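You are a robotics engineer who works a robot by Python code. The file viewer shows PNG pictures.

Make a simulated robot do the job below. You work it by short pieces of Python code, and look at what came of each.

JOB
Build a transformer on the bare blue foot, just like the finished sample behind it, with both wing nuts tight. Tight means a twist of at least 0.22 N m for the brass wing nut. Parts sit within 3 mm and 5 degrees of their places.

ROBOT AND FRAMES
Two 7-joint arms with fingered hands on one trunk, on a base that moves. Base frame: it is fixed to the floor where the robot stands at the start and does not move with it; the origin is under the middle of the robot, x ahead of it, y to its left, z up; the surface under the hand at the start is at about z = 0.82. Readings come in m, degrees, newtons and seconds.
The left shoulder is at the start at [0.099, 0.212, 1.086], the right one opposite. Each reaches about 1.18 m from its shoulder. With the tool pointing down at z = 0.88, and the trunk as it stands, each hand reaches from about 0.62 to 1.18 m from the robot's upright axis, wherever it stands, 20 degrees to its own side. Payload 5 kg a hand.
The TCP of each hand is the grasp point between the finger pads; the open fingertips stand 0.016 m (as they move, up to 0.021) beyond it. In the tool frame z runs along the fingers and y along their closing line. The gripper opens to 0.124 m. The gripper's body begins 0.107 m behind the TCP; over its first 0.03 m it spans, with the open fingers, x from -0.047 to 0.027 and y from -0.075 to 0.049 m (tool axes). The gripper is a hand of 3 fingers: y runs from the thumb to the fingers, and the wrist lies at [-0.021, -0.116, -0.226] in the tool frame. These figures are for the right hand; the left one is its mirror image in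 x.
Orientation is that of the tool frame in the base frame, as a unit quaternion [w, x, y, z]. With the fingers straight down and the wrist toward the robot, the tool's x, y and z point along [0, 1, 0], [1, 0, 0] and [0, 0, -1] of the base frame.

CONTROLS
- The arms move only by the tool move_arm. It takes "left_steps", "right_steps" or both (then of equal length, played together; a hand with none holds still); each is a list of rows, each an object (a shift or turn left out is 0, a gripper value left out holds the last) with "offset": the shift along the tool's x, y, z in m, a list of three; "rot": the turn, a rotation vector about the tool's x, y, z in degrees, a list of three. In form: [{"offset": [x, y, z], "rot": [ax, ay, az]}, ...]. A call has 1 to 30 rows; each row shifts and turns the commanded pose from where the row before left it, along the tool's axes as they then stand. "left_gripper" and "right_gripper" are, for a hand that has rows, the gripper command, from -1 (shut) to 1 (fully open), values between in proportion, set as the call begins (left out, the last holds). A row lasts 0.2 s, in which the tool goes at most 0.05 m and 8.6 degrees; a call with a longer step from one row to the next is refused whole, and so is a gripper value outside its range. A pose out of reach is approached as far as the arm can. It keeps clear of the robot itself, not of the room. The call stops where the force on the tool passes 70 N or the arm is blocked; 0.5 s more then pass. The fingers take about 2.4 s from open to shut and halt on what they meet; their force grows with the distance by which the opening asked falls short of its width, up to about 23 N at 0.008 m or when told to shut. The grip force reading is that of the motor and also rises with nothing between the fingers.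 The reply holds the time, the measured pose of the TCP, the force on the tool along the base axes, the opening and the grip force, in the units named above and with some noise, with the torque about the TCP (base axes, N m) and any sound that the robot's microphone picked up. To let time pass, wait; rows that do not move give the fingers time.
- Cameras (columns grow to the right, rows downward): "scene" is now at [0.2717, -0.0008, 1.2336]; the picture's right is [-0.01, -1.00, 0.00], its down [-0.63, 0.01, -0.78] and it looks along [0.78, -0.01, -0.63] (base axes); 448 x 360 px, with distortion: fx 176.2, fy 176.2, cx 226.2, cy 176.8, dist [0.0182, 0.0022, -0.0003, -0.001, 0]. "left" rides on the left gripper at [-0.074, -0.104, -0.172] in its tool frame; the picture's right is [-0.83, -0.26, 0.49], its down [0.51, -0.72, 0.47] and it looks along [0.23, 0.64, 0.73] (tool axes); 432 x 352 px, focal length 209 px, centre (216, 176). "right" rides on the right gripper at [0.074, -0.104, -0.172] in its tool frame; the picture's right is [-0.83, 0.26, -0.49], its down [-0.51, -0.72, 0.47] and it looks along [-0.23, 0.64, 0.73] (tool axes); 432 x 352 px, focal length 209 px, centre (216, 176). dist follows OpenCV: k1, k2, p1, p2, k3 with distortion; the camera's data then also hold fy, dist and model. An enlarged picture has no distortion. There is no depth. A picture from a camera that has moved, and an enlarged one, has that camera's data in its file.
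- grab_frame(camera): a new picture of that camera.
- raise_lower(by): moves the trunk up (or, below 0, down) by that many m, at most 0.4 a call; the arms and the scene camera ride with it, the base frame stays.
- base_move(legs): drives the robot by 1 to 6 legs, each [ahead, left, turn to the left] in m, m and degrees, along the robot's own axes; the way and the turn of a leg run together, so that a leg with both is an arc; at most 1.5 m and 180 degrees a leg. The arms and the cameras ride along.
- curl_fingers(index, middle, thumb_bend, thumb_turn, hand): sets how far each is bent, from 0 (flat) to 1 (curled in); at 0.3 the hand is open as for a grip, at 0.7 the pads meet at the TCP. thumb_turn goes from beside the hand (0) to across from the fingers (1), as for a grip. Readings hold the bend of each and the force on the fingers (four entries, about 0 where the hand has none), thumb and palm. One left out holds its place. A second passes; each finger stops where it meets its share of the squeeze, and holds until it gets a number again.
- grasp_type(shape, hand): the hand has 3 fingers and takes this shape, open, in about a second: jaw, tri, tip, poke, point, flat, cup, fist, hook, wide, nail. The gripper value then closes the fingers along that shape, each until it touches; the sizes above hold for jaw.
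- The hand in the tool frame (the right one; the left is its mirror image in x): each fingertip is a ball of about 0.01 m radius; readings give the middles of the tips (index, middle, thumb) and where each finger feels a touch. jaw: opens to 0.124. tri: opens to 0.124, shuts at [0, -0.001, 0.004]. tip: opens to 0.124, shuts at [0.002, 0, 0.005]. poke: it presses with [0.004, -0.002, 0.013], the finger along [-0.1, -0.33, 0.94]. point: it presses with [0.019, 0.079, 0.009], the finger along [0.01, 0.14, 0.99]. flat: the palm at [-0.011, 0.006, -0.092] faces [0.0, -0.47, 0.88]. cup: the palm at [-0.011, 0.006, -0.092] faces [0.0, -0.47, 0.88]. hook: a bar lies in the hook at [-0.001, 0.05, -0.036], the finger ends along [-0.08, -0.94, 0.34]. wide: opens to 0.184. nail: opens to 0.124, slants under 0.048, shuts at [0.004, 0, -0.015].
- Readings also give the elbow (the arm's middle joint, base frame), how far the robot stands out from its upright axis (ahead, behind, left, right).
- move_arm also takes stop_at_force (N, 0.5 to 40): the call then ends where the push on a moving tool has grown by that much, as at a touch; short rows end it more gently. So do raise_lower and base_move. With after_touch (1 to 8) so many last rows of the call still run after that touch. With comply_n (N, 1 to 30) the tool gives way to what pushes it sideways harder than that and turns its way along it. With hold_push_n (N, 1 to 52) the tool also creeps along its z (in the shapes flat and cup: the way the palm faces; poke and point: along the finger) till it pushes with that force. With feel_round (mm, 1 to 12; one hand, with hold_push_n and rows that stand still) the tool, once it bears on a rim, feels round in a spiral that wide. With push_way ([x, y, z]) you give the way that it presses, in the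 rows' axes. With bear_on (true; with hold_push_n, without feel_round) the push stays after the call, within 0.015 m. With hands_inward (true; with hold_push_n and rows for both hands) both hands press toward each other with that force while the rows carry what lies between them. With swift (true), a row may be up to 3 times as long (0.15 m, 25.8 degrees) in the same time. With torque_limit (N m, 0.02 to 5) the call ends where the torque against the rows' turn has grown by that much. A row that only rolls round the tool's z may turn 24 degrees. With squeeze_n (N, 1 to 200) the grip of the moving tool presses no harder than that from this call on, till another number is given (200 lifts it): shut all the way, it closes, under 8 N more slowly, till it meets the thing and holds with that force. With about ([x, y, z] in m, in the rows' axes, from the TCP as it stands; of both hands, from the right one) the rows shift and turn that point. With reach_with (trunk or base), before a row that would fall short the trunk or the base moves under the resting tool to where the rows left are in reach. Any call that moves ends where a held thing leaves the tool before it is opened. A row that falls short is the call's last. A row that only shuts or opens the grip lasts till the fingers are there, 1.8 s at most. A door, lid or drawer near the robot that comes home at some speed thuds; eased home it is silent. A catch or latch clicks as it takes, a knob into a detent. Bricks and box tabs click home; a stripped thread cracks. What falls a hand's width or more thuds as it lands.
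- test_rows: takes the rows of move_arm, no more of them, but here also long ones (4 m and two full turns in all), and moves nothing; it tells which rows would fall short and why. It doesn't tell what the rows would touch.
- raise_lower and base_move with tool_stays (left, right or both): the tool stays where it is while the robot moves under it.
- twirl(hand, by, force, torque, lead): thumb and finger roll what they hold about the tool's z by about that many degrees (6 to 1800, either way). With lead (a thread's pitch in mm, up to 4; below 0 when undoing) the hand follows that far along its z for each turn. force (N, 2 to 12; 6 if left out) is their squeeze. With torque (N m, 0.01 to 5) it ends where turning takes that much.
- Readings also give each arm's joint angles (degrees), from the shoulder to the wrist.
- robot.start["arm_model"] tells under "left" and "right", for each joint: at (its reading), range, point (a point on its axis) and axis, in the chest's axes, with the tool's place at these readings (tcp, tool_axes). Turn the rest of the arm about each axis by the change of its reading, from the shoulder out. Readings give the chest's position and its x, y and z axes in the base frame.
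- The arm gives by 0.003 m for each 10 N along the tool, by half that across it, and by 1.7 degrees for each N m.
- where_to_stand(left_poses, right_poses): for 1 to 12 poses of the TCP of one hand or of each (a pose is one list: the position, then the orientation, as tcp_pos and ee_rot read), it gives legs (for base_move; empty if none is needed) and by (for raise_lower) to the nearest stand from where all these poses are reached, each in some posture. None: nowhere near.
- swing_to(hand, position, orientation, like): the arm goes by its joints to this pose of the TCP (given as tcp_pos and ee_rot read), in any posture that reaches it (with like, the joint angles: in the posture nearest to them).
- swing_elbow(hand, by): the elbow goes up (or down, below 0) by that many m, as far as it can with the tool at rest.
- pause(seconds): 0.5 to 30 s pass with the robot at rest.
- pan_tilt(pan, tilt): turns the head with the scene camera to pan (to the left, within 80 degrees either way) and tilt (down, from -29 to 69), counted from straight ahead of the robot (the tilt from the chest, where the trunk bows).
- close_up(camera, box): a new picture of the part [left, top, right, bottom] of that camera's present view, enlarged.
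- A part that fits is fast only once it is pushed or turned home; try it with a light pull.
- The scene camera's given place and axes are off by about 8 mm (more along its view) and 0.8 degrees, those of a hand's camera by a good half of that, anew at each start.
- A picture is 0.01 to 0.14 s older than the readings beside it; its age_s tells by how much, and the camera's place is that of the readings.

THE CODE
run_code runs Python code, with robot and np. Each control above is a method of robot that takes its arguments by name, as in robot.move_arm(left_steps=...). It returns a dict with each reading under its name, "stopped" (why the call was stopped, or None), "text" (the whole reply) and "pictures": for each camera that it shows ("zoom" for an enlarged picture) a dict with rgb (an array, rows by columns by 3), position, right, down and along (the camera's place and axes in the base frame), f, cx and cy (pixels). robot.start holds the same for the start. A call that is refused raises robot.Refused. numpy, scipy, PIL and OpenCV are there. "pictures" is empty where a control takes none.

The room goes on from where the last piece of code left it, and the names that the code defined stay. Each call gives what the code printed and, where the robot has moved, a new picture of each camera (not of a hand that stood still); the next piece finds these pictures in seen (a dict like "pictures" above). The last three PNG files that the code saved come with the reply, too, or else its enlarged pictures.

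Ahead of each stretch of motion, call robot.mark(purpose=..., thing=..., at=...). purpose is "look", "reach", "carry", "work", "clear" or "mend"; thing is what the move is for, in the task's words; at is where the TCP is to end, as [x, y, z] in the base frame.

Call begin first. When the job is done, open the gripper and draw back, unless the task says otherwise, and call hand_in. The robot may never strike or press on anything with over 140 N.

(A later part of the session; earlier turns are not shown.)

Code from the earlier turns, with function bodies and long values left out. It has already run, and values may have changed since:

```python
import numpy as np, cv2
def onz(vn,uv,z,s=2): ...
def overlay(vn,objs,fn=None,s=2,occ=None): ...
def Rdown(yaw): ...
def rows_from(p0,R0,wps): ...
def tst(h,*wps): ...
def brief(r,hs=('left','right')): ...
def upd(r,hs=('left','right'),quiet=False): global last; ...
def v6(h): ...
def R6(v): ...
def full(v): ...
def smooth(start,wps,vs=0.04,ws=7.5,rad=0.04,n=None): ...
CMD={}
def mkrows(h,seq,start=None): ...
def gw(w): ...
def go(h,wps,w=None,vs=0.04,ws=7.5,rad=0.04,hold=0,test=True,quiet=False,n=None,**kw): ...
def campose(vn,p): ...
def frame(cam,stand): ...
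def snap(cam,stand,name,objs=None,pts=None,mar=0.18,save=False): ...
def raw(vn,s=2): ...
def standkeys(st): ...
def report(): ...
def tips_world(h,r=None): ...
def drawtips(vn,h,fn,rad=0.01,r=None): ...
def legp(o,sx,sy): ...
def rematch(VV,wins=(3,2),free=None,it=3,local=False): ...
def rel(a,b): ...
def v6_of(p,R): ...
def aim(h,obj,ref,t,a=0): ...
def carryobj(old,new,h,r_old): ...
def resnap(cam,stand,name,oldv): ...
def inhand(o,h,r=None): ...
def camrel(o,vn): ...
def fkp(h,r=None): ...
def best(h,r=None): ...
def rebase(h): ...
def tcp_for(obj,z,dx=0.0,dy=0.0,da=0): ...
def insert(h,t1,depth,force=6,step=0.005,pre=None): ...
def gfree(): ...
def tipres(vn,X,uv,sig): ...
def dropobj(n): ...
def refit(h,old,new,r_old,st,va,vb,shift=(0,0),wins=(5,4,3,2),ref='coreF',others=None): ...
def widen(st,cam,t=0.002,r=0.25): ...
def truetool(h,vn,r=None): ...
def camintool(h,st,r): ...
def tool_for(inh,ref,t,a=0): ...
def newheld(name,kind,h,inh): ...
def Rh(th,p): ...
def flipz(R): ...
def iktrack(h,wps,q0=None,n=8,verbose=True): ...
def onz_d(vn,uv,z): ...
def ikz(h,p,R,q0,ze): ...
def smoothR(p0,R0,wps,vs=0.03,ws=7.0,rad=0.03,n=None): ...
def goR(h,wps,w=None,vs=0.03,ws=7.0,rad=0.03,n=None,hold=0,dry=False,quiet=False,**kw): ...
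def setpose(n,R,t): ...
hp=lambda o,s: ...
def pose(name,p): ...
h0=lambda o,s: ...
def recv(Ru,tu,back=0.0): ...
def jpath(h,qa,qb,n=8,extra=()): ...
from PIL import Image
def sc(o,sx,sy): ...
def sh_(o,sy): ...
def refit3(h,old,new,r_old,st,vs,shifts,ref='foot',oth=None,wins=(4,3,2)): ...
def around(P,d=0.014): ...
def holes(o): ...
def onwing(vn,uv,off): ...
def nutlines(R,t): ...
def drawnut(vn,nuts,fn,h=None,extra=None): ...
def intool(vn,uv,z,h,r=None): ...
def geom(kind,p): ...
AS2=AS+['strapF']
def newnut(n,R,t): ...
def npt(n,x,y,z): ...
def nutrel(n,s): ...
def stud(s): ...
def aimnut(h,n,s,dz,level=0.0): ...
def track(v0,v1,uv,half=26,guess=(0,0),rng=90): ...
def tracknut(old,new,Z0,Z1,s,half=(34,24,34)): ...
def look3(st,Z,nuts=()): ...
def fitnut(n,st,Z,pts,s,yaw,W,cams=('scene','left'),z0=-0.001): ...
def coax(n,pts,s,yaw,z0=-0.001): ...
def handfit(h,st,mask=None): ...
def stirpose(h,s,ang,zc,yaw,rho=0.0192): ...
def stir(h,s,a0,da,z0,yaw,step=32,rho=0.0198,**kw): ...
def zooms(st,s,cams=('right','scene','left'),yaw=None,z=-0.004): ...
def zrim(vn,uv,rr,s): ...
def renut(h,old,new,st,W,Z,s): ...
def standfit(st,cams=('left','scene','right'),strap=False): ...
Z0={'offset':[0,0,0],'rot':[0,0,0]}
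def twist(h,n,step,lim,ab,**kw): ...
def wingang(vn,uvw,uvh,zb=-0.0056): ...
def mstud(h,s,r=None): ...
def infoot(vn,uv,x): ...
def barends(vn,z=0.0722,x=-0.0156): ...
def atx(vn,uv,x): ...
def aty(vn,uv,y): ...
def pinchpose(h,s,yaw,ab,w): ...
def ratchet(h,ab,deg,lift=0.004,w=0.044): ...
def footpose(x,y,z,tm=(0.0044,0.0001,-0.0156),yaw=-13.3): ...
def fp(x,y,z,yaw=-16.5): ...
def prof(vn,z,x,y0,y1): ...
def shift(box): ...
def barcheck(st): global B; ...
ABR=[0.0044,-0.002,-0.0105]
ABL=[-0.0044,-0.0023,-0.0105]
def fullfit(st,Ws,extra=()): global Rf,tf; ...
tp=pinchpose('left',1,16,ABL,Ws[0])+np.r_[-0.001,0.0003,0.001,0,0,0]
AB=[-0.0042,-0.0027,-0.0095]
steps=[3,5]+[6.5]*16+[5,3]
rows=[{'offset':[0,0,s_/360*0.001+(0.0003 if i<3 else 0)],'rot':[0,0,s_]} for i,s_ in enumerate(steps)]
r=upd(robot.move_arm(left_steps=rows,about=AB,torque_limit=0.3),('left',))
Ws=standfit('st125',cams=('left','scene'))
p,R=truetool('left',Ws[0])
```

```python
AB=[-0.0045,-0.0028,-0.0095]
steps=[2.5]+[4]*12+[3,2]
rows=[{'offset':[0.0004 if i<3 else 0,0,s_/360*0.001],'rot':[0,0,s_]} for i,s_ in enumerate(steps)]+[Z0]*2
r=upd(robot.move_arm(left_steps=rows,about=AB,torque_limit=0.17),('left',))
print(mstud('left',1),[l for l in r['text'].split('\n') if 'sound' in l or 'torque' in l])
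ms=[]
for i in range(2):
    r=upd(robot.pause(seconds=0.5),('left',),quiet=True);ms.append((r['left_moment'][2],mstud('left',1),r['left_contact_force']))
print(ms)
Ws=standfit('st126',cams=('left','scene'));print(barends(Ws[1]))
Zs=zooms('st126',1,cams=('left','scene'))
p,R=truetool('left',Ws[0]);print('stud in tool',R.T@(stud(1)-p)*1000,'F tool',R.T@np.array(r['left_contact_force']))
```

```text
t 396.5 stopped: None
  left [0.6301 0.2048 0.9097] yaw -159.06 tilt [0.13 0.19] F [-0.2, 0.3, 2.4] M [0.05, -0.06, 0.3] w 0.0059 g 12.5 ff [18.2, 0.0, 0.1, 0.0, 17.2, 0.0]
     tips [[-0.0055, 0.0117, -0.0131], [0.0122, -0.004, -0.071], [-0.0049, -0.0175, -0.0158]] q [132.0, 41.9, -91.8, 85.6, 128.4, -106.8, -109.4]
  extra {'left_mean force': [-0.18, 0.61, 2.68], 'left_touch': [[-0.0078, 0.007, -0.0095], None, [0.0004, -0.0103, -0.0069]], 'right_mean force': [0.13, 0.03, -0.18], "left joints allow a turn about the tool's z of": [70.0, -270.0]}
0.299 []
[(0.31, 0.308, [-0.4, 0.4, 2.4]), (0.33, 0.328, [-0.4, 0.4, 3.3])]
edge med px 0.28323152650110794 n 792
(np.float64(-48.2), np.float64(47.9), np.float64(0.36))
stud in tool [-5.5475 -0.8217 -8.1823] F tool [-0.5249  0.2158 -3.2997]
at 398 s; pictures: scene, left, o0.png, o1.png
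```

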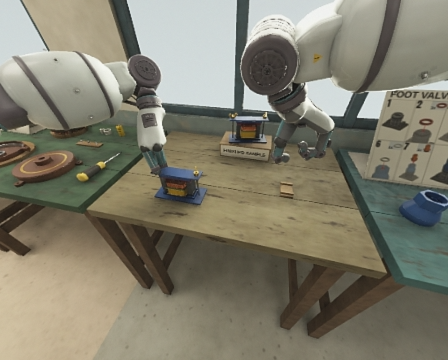

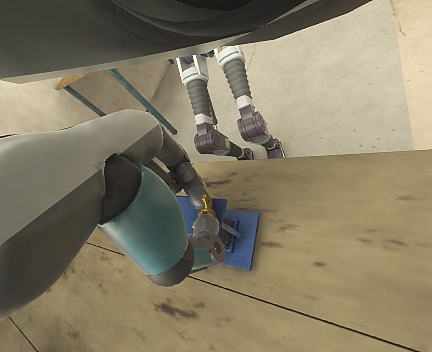

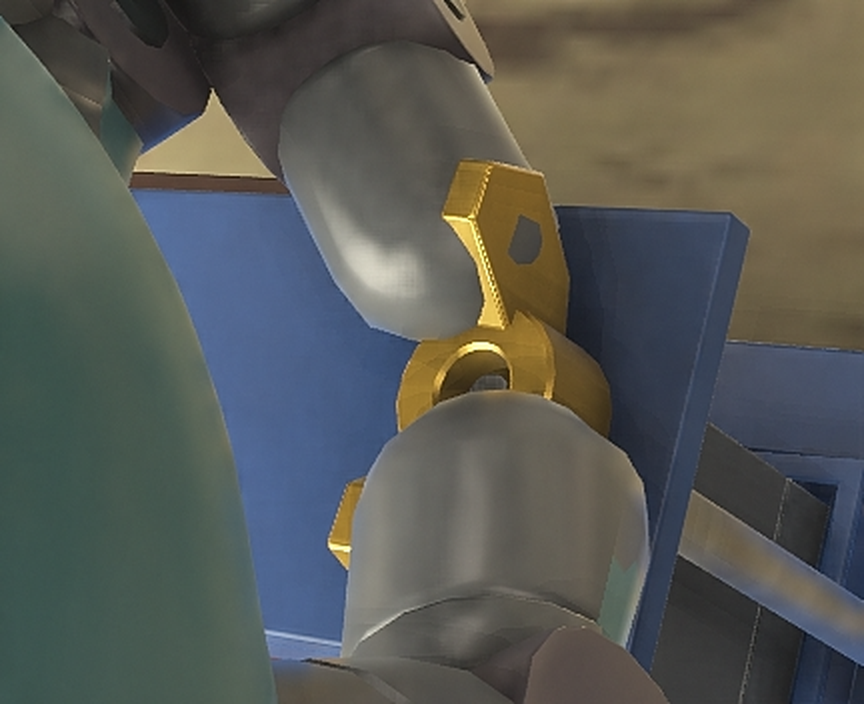

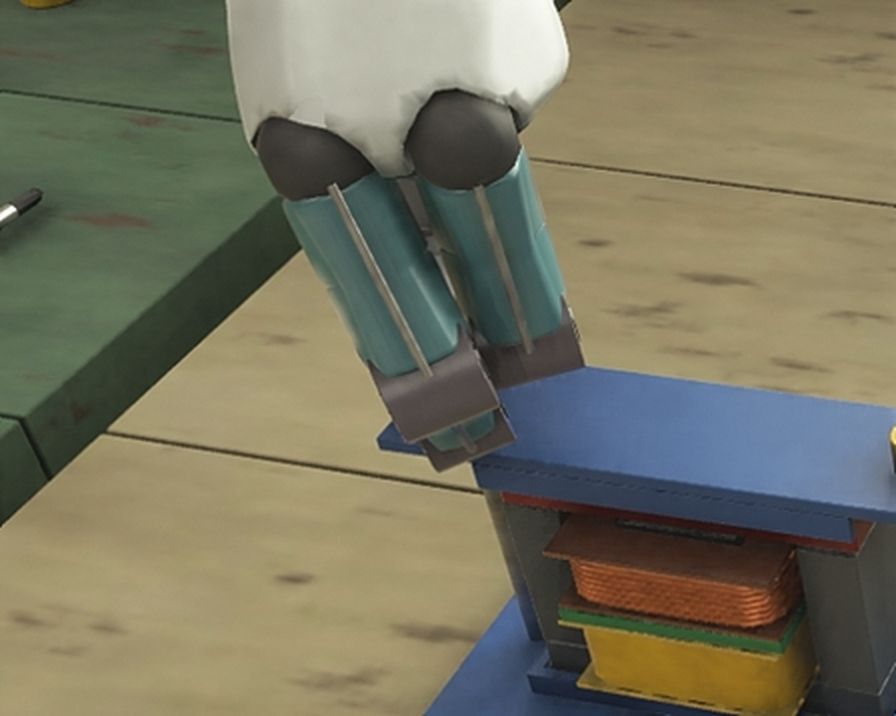

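```python
c=rebase('left');c[4:]=0;CMD['left']=c.copy();print(c)
tpr=np.r_[stud(-1)-Rdown(-122)@np.array(ABR),-122,0,0]
robot.mark(purpose='reach',thing='right brass wing nut (the left hand lets go of the left one)',at=[float(v) for v in tpr[:3]])
c1=c+np.r_[0,0,0,3.5,0,0];c2=c+np.r_[0,0,0,7,0,0];up1=c2+np.r_[0,0,0.012,0,0,0]
sL=[c1,c2,c2,c2,c2+np.r_[0,0,0.003,0,0,0],up1]+smooth(up1,[c2+np.r_[0,0,0.038,0,0,0],(0.66,0.30,0.975,-120),(0.70,0.39,1.0,-75)],0.03,7.5,0.02)
sR=smooth(CMD['right'],[(0.596,0.03,0.958,-116),tpr+np.r_[0,0,0.029,0,0,0]],0.03,7.5,0.03)
n0=len(sL)-len(sR)+5
sR=[CMD['right']]*n0+sR+[sR[-1]];sL+=[sL[-1]]*(len(sR)-len(sL))
rR=mkrows('right',sR);rL=mkrows('left',sL);t=robot.test_rows(left_steps=rL,right_steps=rR)['text'];print(len(rR),n0,t)
for i in range(0,len(sR),2):
    wr=sR[i][:3]+Rdown(sR[i][3])@np.array([-0.021,-0.116,-0.226]);wl=sL[i][:3]+Rdown(sL[i][3])@np.array([0.021,-0.116,-0.226])
    print(i,sR[i][:4].round(3),sL[i][:4].round(3),np.linalg.norm(wr-wl).round(3),np.linalg.norm(wr-sL[i][:3]-[0,0,0.1]).round(3))
assert 'every row is in reach' in t
```

```text
[   0.6295    0.205     0.9099 -159.0645    0.        0.    ]
25 12 every row is in reach
left fingertips at the last pose, as now bent (base frame): [[0.699, 0.377, 1.012], [0.713, 0.396, 1.07], [0.692, 0.406, 1.015]]
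right fingertips at the last pose, as now bent (base frame): [[0.584, 0.066, 0.952], [0.588, 0.105, 0.994], [0.616, 0.118, 0.953]]
0 [  0.57  -0.18   0.98 -80.  ] [   0.629    0.205    0.91  -155.564] 0.378 0.352
2 [  0.57  -0.18   0.98 -80.  ] [   0.629    0.205    0.91  -152.064] 0.383 0.352
4 [  0.57  -0.18   0.98 -80.  ] [   0.629    0.205    0.913 -152.064] 0.382 0.35
6 [  0.57  -0.18   0.98 -80.  ] [   0.629    0.205    0.932 -152.064] 0.379 0.34
8 [  0.57  -0.18   0.98 -80.  ] [   0.639    0.234    0.956 -142.126] 0.418 0.356
10 [  0.57  -0.18   0.98 -80.  ] [   0.653    0.279    0.969 -127.209] 0.477 0.394
12 [  0.571  -0.171   0.979 -81.559] [   0.667    0.315    0.979 -112.292] 0.513 0.417
14 [  0.577  -0.125   0.974 -89.356] [  0.68    0.345   0.988 -97.375] 0.495 0.393
16 [  0.584  -0.071   0.969 -98.711] [  0.693   0.375   0.996 -82.458] 0.462 0.361
18 [   0.59    -0.016    0.963 -108.067] [  0.7    0.39   1.   -75.  ] 0.417 0.317
20 [   0.596    0.038    0.954 -116.521] [  0.7    0.39   1.   -75.  ] 0.364 0.262
22 [   0.597    0.082    0.94  -121.136] [  0.7    0.39   1.   -75.  ] 0.325 0.218
24 [   0.597    0.09     0.937 -122.   ] [  0.7    0.39   1.   -75.  ] 0.318 0.209
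at 398 s; pictures: scene
```

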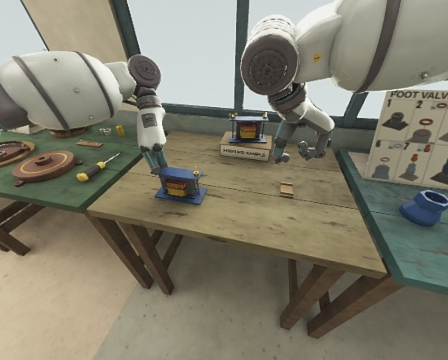

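```python
r=upd(robot.move_arm(left_steps=rL,right_steps=rR,right_gripper=gw(0.032),left_gripper=gw(0.04),squeeze_n=200))
CMD['left']=sL[-1].copy();CMD['right']=sR[-1].copy()
Ws=standfit('st127',cams=('right','scene','left'));fullfit('st127',Ws);print(barends(Ws[1]))
Zs=zooms('st127',-1,cams=('right','scene'))
overlay(Ws[2],AS2,'o2')
p,R=truetool('right',Ws[0]);print('err',(p-CMD['right'][:3])*1000,'stud in tool',R.T@(stud(-1)-p)*1000)
```

```text
t 402.9 stopped: None
  left [0.7015 0.3913 0.999 ] yaw -75.41 tilt [-0.03  0.23] F [-0.7, 0.6, 0.0] M [0.01, -0.02, -0.02] w 0.04 g 0.0 ff [0.0, 0.1, 0.0, 0.0, 0.0, 0.0]
     tips [[-0.0042, 0.0303, -0.0152], [0.0131, -0.0042, -0.0579], [-0.0037, -0.0315, -0.0156]] q [140.4, 61.9, -92.6, 80.9, 125.4, -79.7, -56.2]
  right [0.5978 0.096  0.9338] yaw -122.41 tilt [0.32 0.27] F [-0.2, 0.3, 0.0] M [0.01, 0.0, 0.0] w 0.0332 g 0.1 ff [0.0, 0.0, 0.1, 0.1, 0.0, 0.1]
     tips [[0.0039, 0.0257, -0.0149], [-0.0128, -0.004, -0.0569], [0.0036, -0.0269, -0.0165]] q [150.9, 1.4, -113.0, 80.7, -53.3, 109.9, 13.0]
  extra {"left joints allow a turn about the tool's z of": [110.0, -230.0], "right joints allow a turn about the tool's z of": [160.0, -190.0]}
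edge med px 0.295487185339791 n 1378
edge med px 0.2894460905067304 n 1374
foot [0.616  0.1501 0.8214] -12.78
strapF in foot [ 0.47  0.89 77.53] rot [-0.04  0.34  0.26]
hole 1 [  0.24   0.89 -11.2 ]
hole -1 [  0.79   0.89 -11.12]
(np.float64(-48.3), np.float64(48.0), np.float64(0.36))
err [-1.699   5.097  -4.0436] stud in tool [ 9.0617  1.4237 14.4509]
at 403 s; pictures: scene, right, left, o0.png, o1.png, o2.png
```

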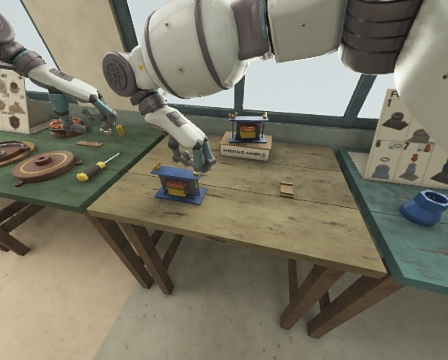

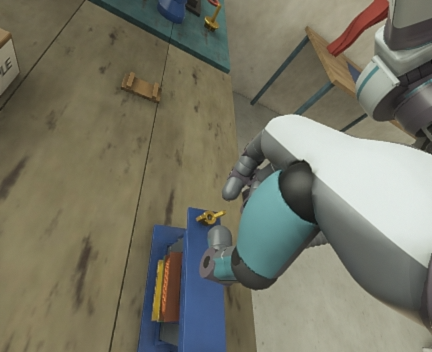

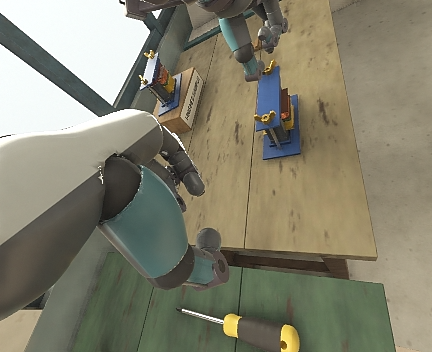

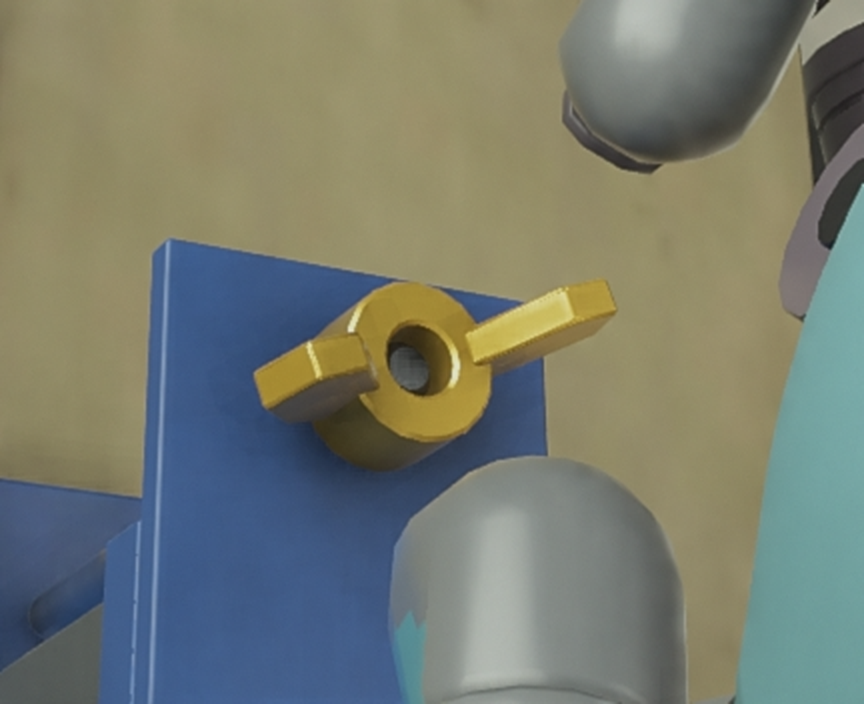

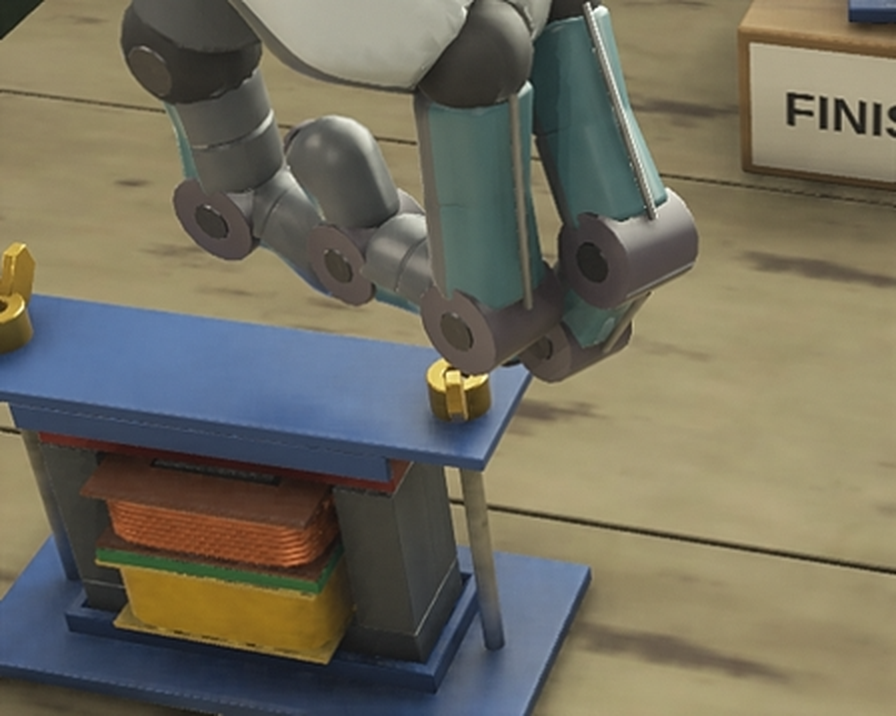

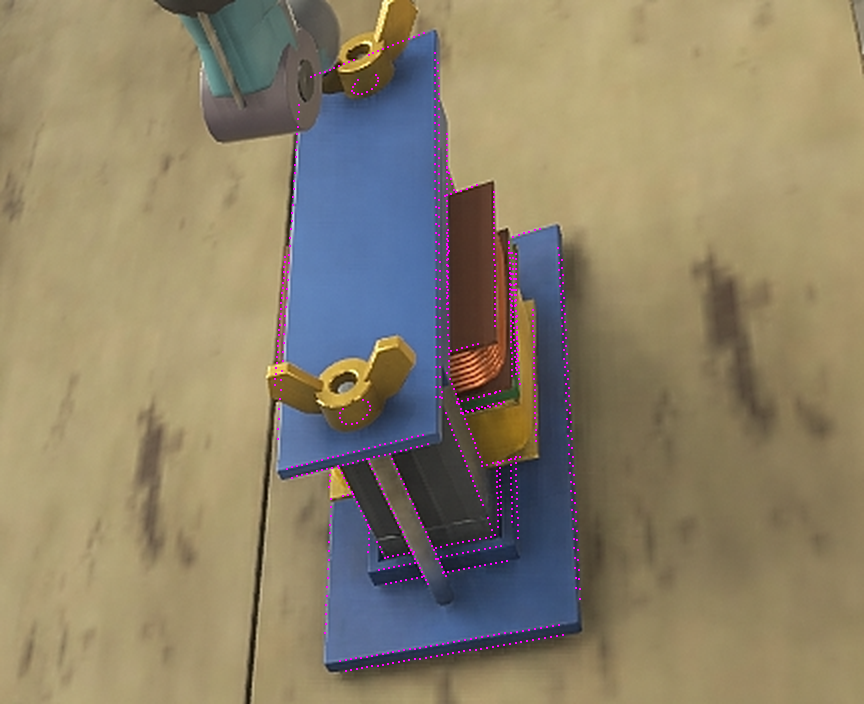

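```python
print(wingang(Zs[0],(592,298),(421,360)))
err=p-CMD['right'][:3]
tp=np.r_[stud(-1)-Rdown(-120)@np.array(ABR)-err*np.array([0.8,0.75,0.8])+[0,0,0.001],-120,0,0];print(tp)
r=go('right',[tp+np.r_[0,0,0.020,0,0,0],tp],vs=0.005,rad=0.005,stop_at_force=5)
Ws=standfit('st128',cams=('right','scene','left'))
Zs=zooms('st128',-1,cams=('right','left'))
p,R=truetool('right',Ws[0]);print('err',(p-CMD['right'][:3])*1000,'stud in tool',R.T@(stud(-1)-p)*1000)
```

```text
(-171.7, 13.9)
[   0.5988    0.0862    0.912  -120.        0.        0.    ]
t 404.9 stopped: None
  right [0.5986 0.0901 0.9121] yaw -120.74 tilt [0.31 0.27] F [0.5, -0.4, -0.2] M [0.0, -0.01, 0.01] w 0.0332 g 0.1 ff [0.0, 0.0, 0.0, 0.0, 0.0, 0.0]
     tips [[0.0039, 0.0257, -0.0149], [-0.0128, -0.004, -0.0569], [0.0036, -0.0269, -0.0165]] q [149.6, 1.8, -114.1, 82.1, -55.2, 108.0, 11.7]
  extra {"right joints allow a turn about the tool's z of": [160.0, -190.0]}
  cmd-meas mm [ 0.2 -3.9 -0.1] [ 0.74 -0.27  0.31]
edge med px 0.2976969451558311 n 1320
err [-0.9579  3.8283 -1.8789] stud in tool [ 4.0548 -1.9099 -8.118 ]
at 405 s; pictures: scene, right, o0.png, o1.png
```

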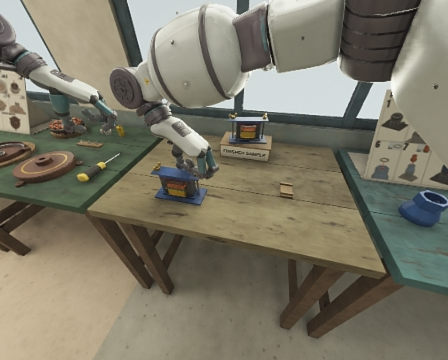

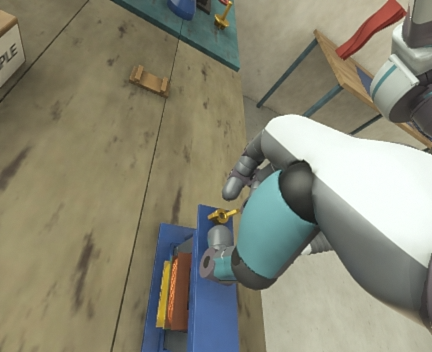

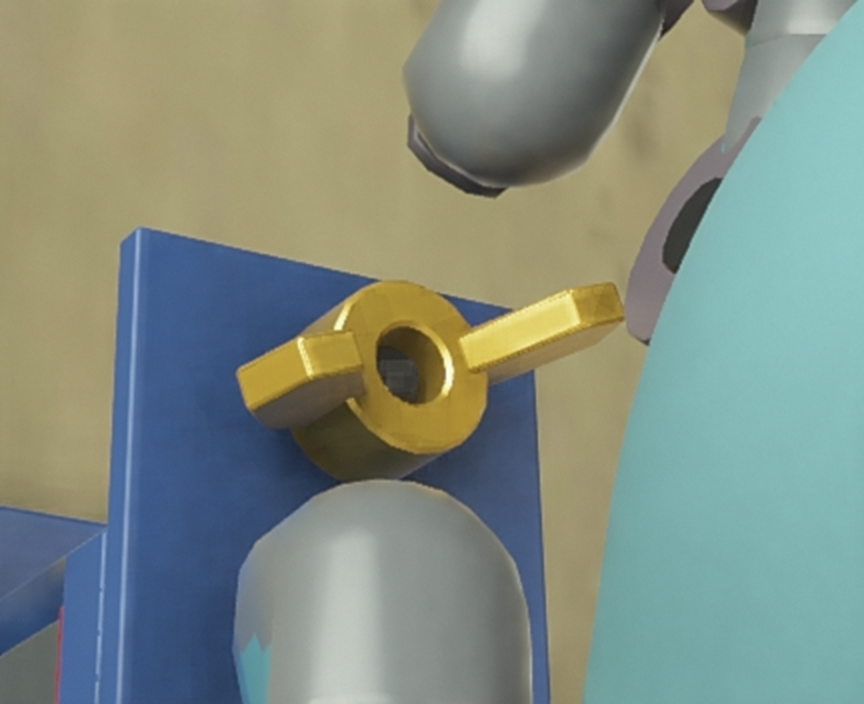

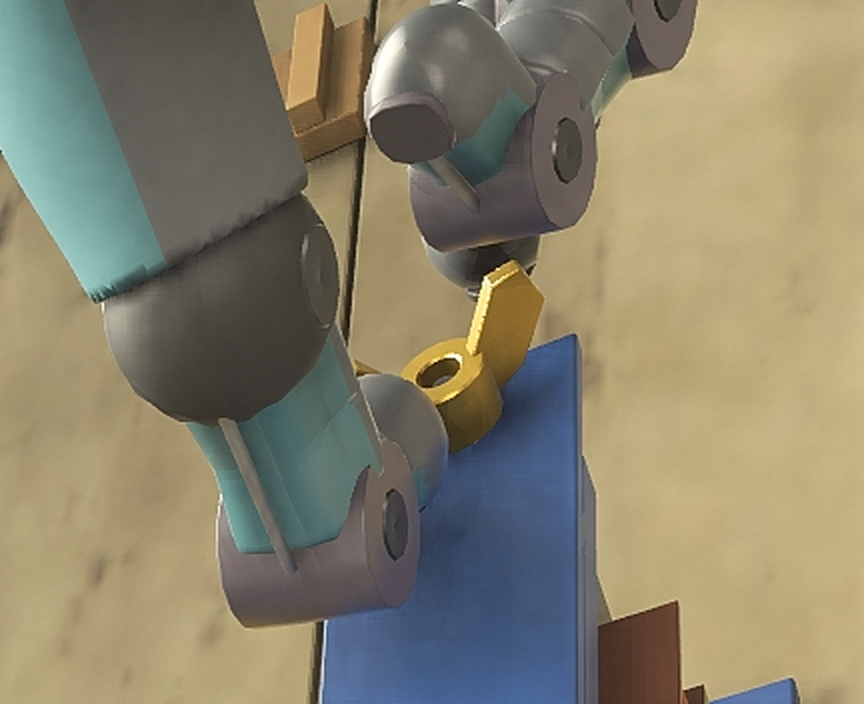

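```python
robot.mark(purpose='work',thing='right brass wing nut (final tightening)',at=[0.598,0.089,0.909])
rows=[{'offset':[-0.0001,0.0001,0.001],'rot':[0,0,0]}]*2+[Z0]*4
r=upd(robot.move_arm(right_steps=rows,right_gripper=-1,squeeze_n=13),('right',))
AB=[0.0035,-0.003,-0.0105]
steps=[2.5]+[3.5]*8+[2.5,2]
rows=[{'offset':[0,0,0],'rot':[0,0,s_]} for i,s_ in enumerate(steps)]+[Z0]*2
r=upd(robot.move_arm(right_steps=rows,about=AB,torque_limit=0.34),('right',))
print(mstud('right',-1),[l for l in r['text'].split('\n') if 'sound' in l or 'torque' in l])
Ws=standfit('st129',cams=('right','scene','left'));print(barends(Ws[1]))
Zs=zooms('st129',-1,cams=('right','left'))
p,R=truetool('right',Ws[0]);print('stud in tool',R.T@(stud(-1)-p)*1000,'F tool',R.T@np.array(r['right_contact_force']))
```

```text
t 406.7 stopped: None
  right [0.5974 0.0884 0.9111] yaw -120.74 tilt [0.31 0.27] F [-0.7, 0.8, 0.2] M [-0.03, 0.01, -0.03] w 0.0098 g 5.0 ff [2.7, 0.0, 0.0, 0.0, 2.3, 0.0]
     tips [[0.0059, 0.0131, -0.0147], [-0.0137, -0.0043, -0.0593], [0.0029, -0.017, -0.0162]] q [149.5, 1.8, -114.2, 82.2, -55.3, 107.9, 11.8]
  extra {'left_mean force': [0.06, 0.02, -0.01], 'right_mean force': [-0.03, -0.14, 0.56], 'right_touch': [[0.0036, 0.0059, -0.0096], None, [0.0032, -0.0089, -0.0108]], "right joints allow a turn about the tool's z of": [160.0, -190.0]}
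t 411.1 stopped: stopped in row 12 (right hand): the torque grew by the amount asked; the commanded pose is now the measured one
  right [0.6009 0.0891 0.9117] yaw -154.01 tilt [ 0.19 -0.12] F [0.6, -4.3, 1.6] M [-0.03, -0.06, 0.27] w 0.0067 g 13.2 ff [20.0, 0.1, 0.0, 0.1, 15.0, 0.0]
     tips [[0.0061, 0.0126, -0.014], [-0.0127, -0.0035, -0.0708], [-0.0042, -0.0174, -0.017]] q [147.8, 3.9, -115.2, 76.3, -40.4, 103.7, 37.2]
  extra {'right_touch': [[0.0006, 0.0066, -0.0065], None, [0.0027, -0.0123, -0.0088]], "right joints allow a turn about the tool's z of": [130.0, -220.0], 'stopped in row 12 (right hand)': 'the torque grew by the amount asked; the commanded pose is now the measured one'}
0.276 ['stopped in row 12 (right hand): the torque grew by the amount asked; the commanded pose is now the measured one']
edge med px 0.32954466928230464 n 1447
(np.float64(-48.2), np.float64(47.7), np.float64(0.36))
stud in tool [-0.1323 -0.8295 -6.9737] F tool [ 4.1302  1.3468 -1.5931]
at 411 s; pictures: scene, right, o0.png, o1.png
```

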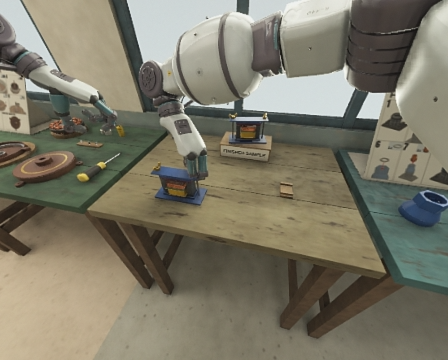

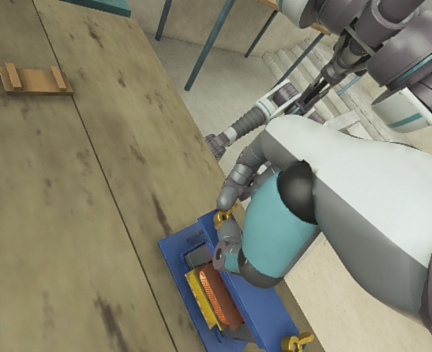

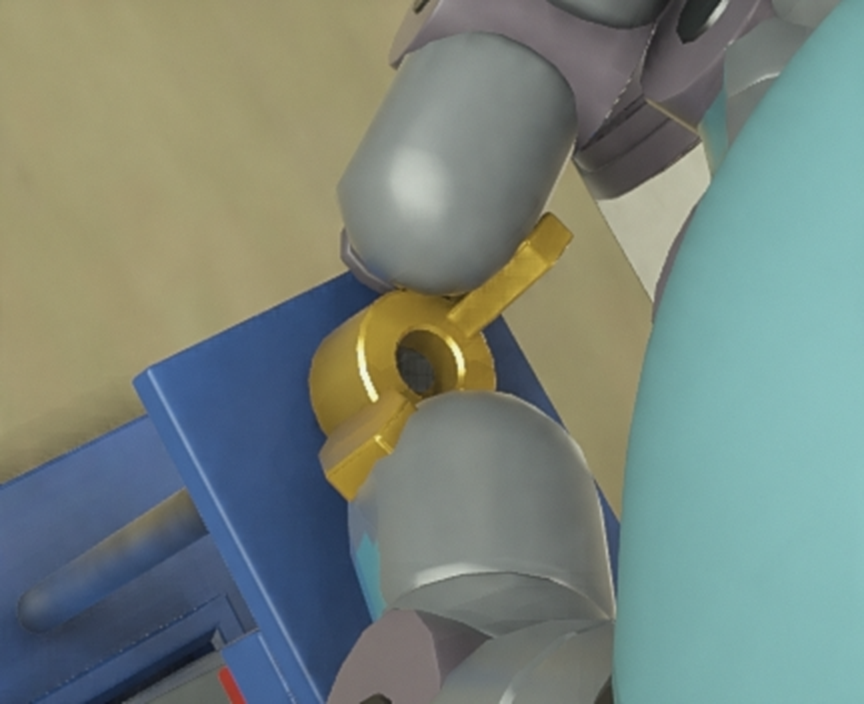

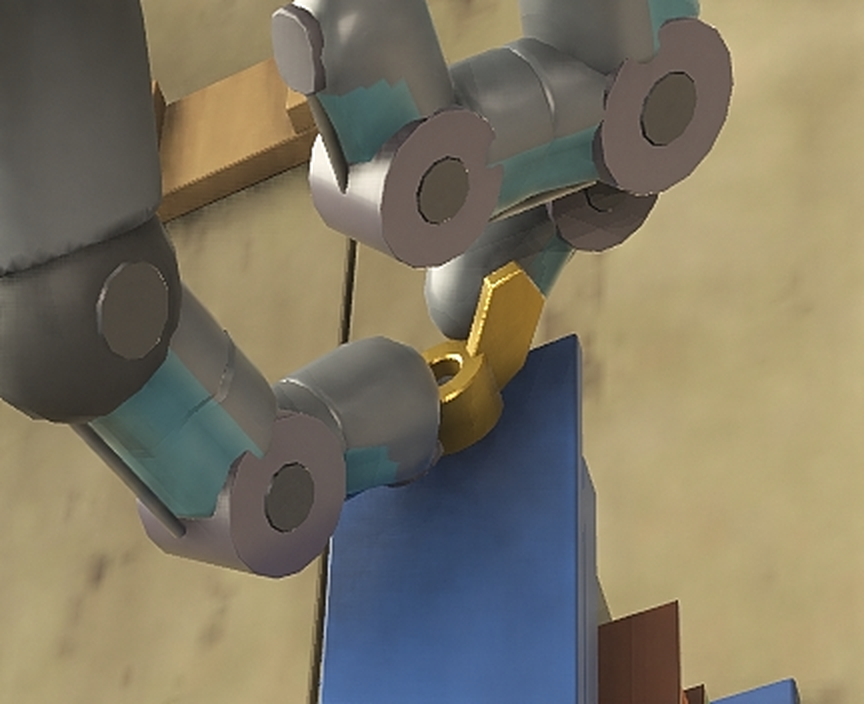

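```python
c=v6('right');c[4:]=0;CMD['right']=c.copy()
robot.mark(purpose='clear',thing='right brass wing nut',at=[0.56,-0.17,1.0])
c1=c+np.r_[0,0,0,4,0,0];c2=c+np.r_[0,0,0,8,0,0];up1=c2+np.r_[0,0,0.012,0,0,0]
sR=[c1,c2,c2,c2,c2+np.r_[0,0,0.003,0,0,0],up1]+smooth(up1,[c2+np.r_[0,0,0.038,0,0,0],(0.592,0.03,0.972,-132)],0.025,7.5,0.02)
r=upd(robot.move_arm(right_steps=mkrows('right',sR),right_gripper=gw(0.04),squeeze_n=200),('right',));CMD['right']=sR[-1].copy()
assert r['stopped'] is None
sR=smooth(CMD['right'],[(0.56,-0.17,1.0,-85)],0.025,7.5,0.02)
rR=mkrows('right',sR);t=robot.test_rows(right_steps=rR)['text'];assert 'every row is in reach' in t,t
r=upd(robot.move_arm(right_steps=rR,left_steps=[Z0]*len(rR),right_gripper=1,left_gripper=1));CMD['right']=sR[-1].copy()
Ws=standfit('st130',cams=('scene','left'));fullfit('st130',Ws,extra=['coreF.x','coreF.y','coreF.a','yelF.x','yelF.y','yelF.a','greenF.x','greenF.y','copF.x','copF.y','copF.a']);print(barends(Ws[0]))
for o in AS2[1:]: rel(o,'foot')
raw(Ws[0]);raw(Ws[1])
z=robot.close_up(camera='scene',box=[212,104,287,164])['pictures']['zoom']['rgb'];Image.fromarray(z).resize((896,720),Image.LANCZOS).save('o2.png')
```

```text
t 415.0 stopped: None
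  right [0.5905 0.0327 0.9707] yaw -132.56 tilt [ 0.11 -0.04] F [-0.4, -0.2, -0.4] M [0.0, -0.01, 0.02] w 0.0415 g 0.0 ff [0.1, 0.0, 0.1, 0.0, 0.1, 0.0]
     tips [[0.0033, 0.0297, -0.0155], [-0.0132, -0.0034, -0.0572], [0.0033, -0.0308, -0.0173]] q [152.8, 9.5, -112.2, 85.4, -49.1, 111.2, 20.8]
  extra {"right joints allow a turn about the tool's z of": [160.0, -190.0]}
t 417.7 stopped: None
  left [0.7016 0.3916 0.9988] yaw -75.41 tilt [-0.03  0.23] F [0.1, 0.3, -0.4] M [-0.01, 0.02, 0.01] w 0.1112 g 0.1 ff [0.1, 0.0, 0.0, 0.0, 0.0, 0.0]
     tips [[-0.0005, 0.0715, 0.0028], [0.0131, -0.0042, -0.0579], [0.0001, -0.072, 0.0019]] q [140.1, 61.9, -92.7, 80.9, 125.4, -79.5, -56.3]
  right [ 0.5582 -0.169   0.9991] yaw -85.30 tilt [ 0.12 -0.22] F [0.0, -0.3, -0.3] M [-0.05, -0.03, 0.02] w 0.1117 g 0.0 ff [0.1, 0.0, 0.1, 0.0, 0.0, 0.0]
     tips [[0.0005, 0.071, 0.0028], [-0.0132, -0.0034, -0.0572], [0.0005, -0.0723, 0.0019]] q [160.9, 35.4, -112.1, 116.6, -79.1, 112.4, -22.8]
  extra {"left joints allow a turn about the tool's z of": [110.0, -230.0], "right joints allow a turn about the tool's z of": [210.0, -130.0]}
edge med px 0.2809017040428124 n 1013
edge med px 0.2601763482381794 n 1005
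foot [0.6158 0.1501 0.8214] -12.83
strapF in foot [ 0.48  0.88 77.49] rot [-0.    0.25  0.35]
hole 1 [  0.13   0.88 -11.2 ]
hole -1 [  0.9    0.88 -11.2 ]
(np.float64(-48.4), np.float64(47.8), np.float64(0.37))
coreF in foot [-0.09  0.48  7.35] rot [ 0.    0.   -0.02]
yelF in foot [-0.59  0.24 22.77] rot [ 0.    0.   -0.91]
greenF in foot [ 0.24  0.55 45.65] rot [0.   0.   0.93]
copF in foot [ 0.32 -0.08 49.7 ] rot [ 0.    0.   -0.81]
barF in foot [ 0.68 -0.8  70.21] rot [0.   0.   0.09]
strapF in foot [ 0.48  0.88 77.49] rot [-0.    0.25  0.35]
at 421 s; pictures: scene, right, left, st130_s_w.png, st130_l_w.png, o2.png
```

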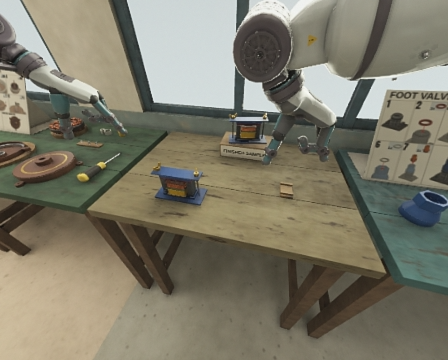

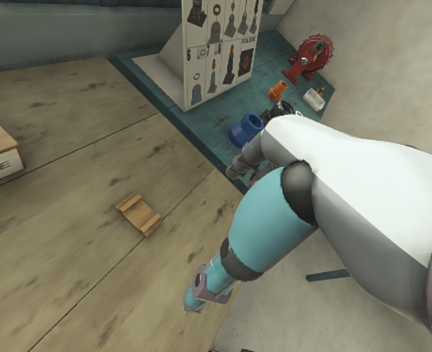

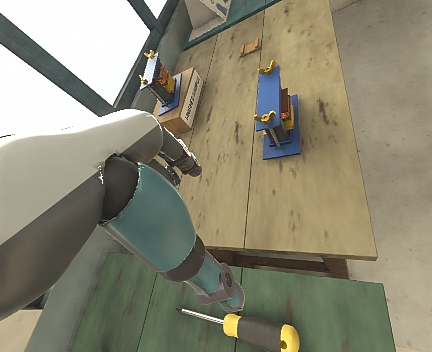

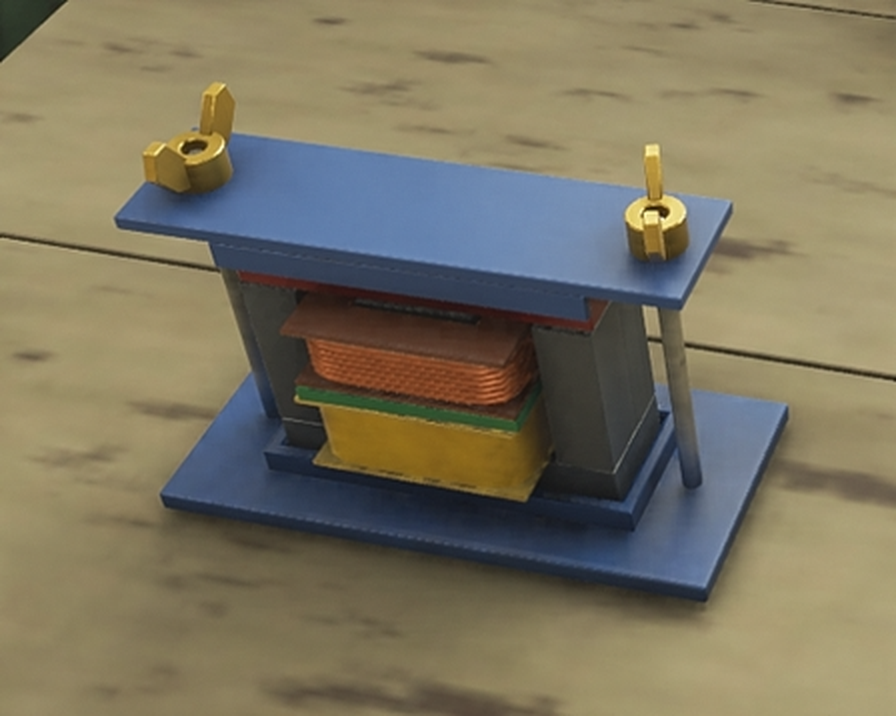

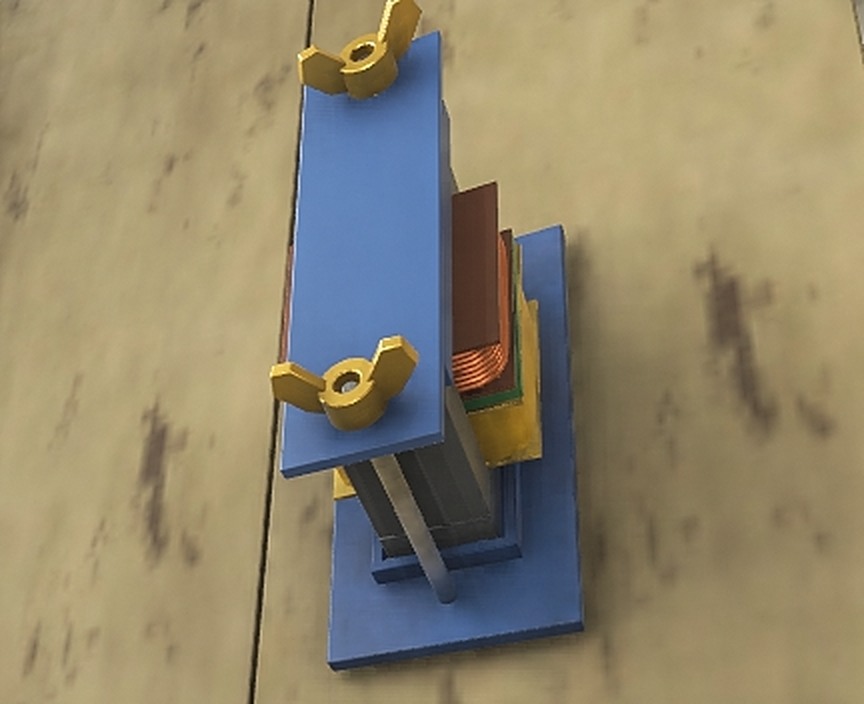

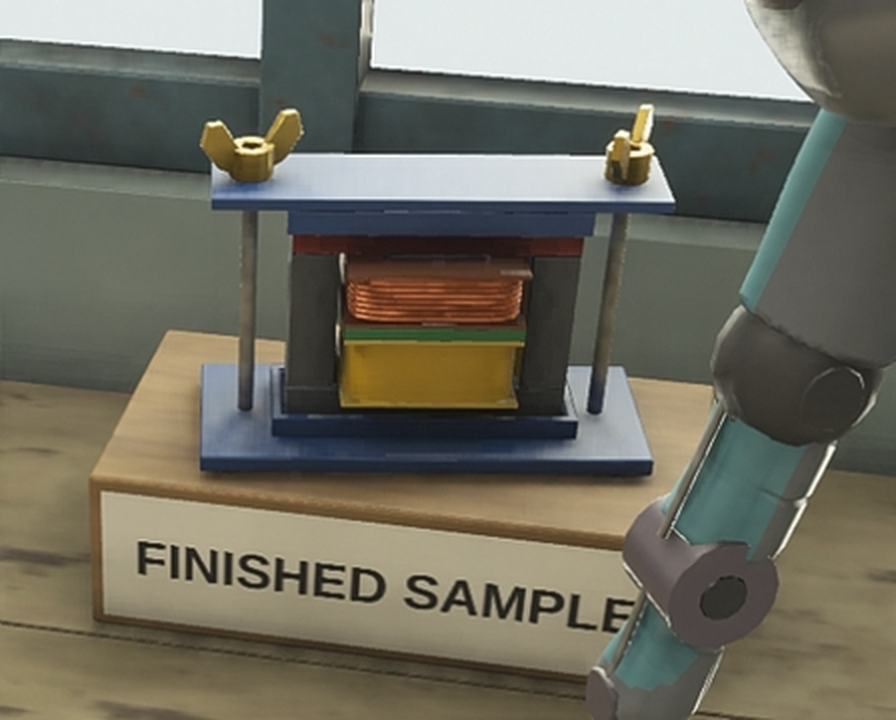

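```python
print('left, while held at 0.31 N m:',wingang('st126_l_n',(472,175),(476,371)))
Zs=zooms('st131',1,cams=('left','scene'))
W_=[ 'st130_l_w' ]
z=stud(1)[2]-0.0071+0.0172
a=onz('st130_l_w',(285,368),z);b=onz('st130_l_w',(393,342),z);d=b-a;print('left now (left cam):',np.degrees(np.arctan2(d[1],d[0])),np.hypot(*d[:2]))
a=onz('st130_s_w',(216,89),z);b=onz('st130_s_w',(154,149),z);d=b-a;print('left now (scene):',np.degrees(np.arctan2(d[1],d[0])),np.hypot(*d[:2]))
a=onz('st130_s_w',(653,150),z);b=onz('st130_s_w',(654,215),z);d=b-a;print('right now (scene):',np.degrees(np.arctan2(d[1],d[0])),np.hypot(*d[:2]))
```

```text
left, while held at 0.31 N m: (163.2, 13.4)
left now (left cam): 164.3311894998969 0.026555780625306113
left now (scene): 163.24781507867993 0.027161995343813094
right now (scene): -172.0844400258379 0.026341886256574597
at 423 s; pictures: o0.png, o1.png
```

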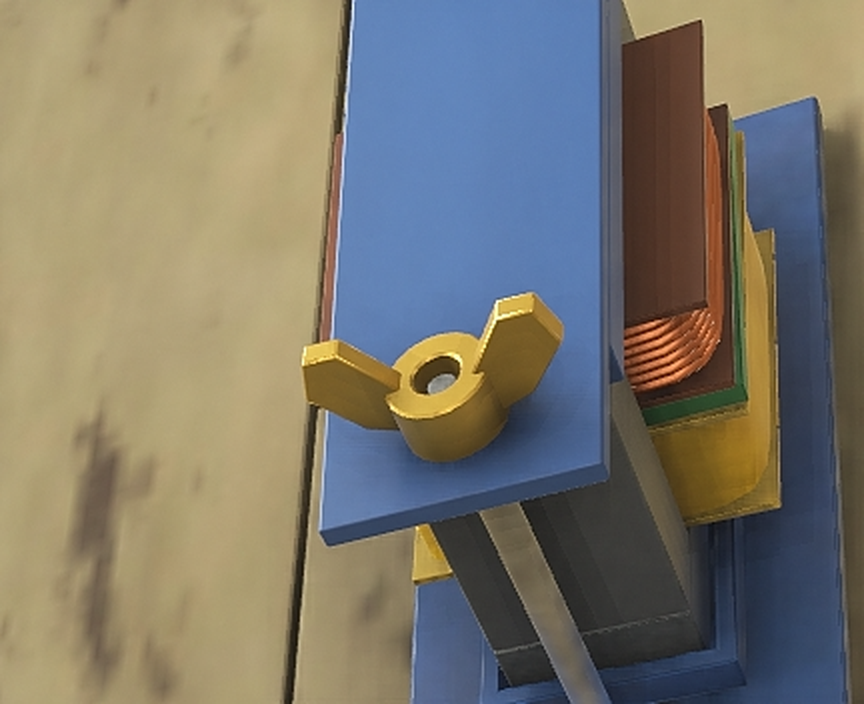

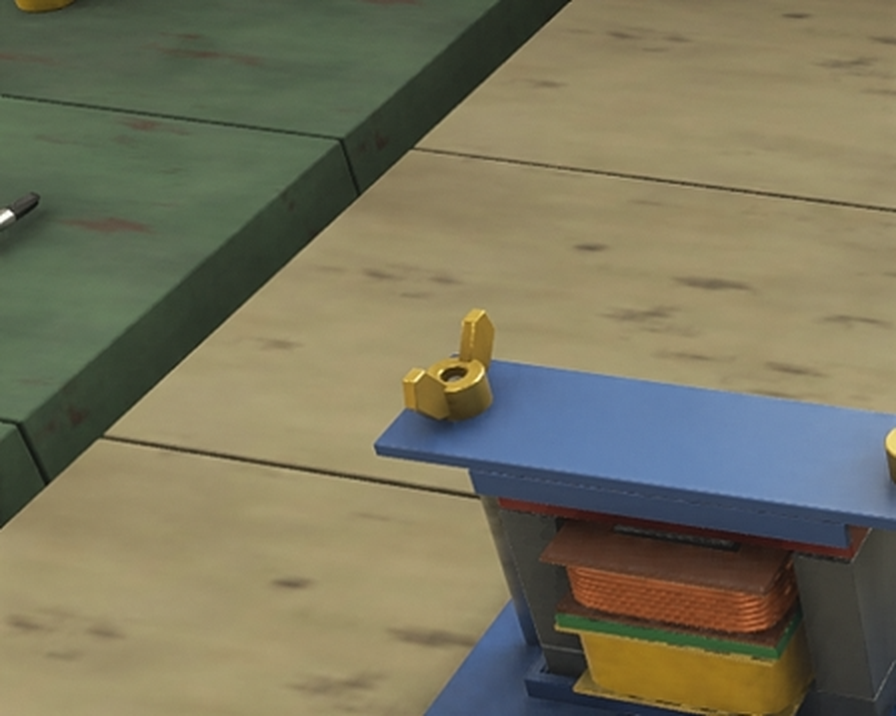

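Request:
hand_in()

```text
Handed in.
```

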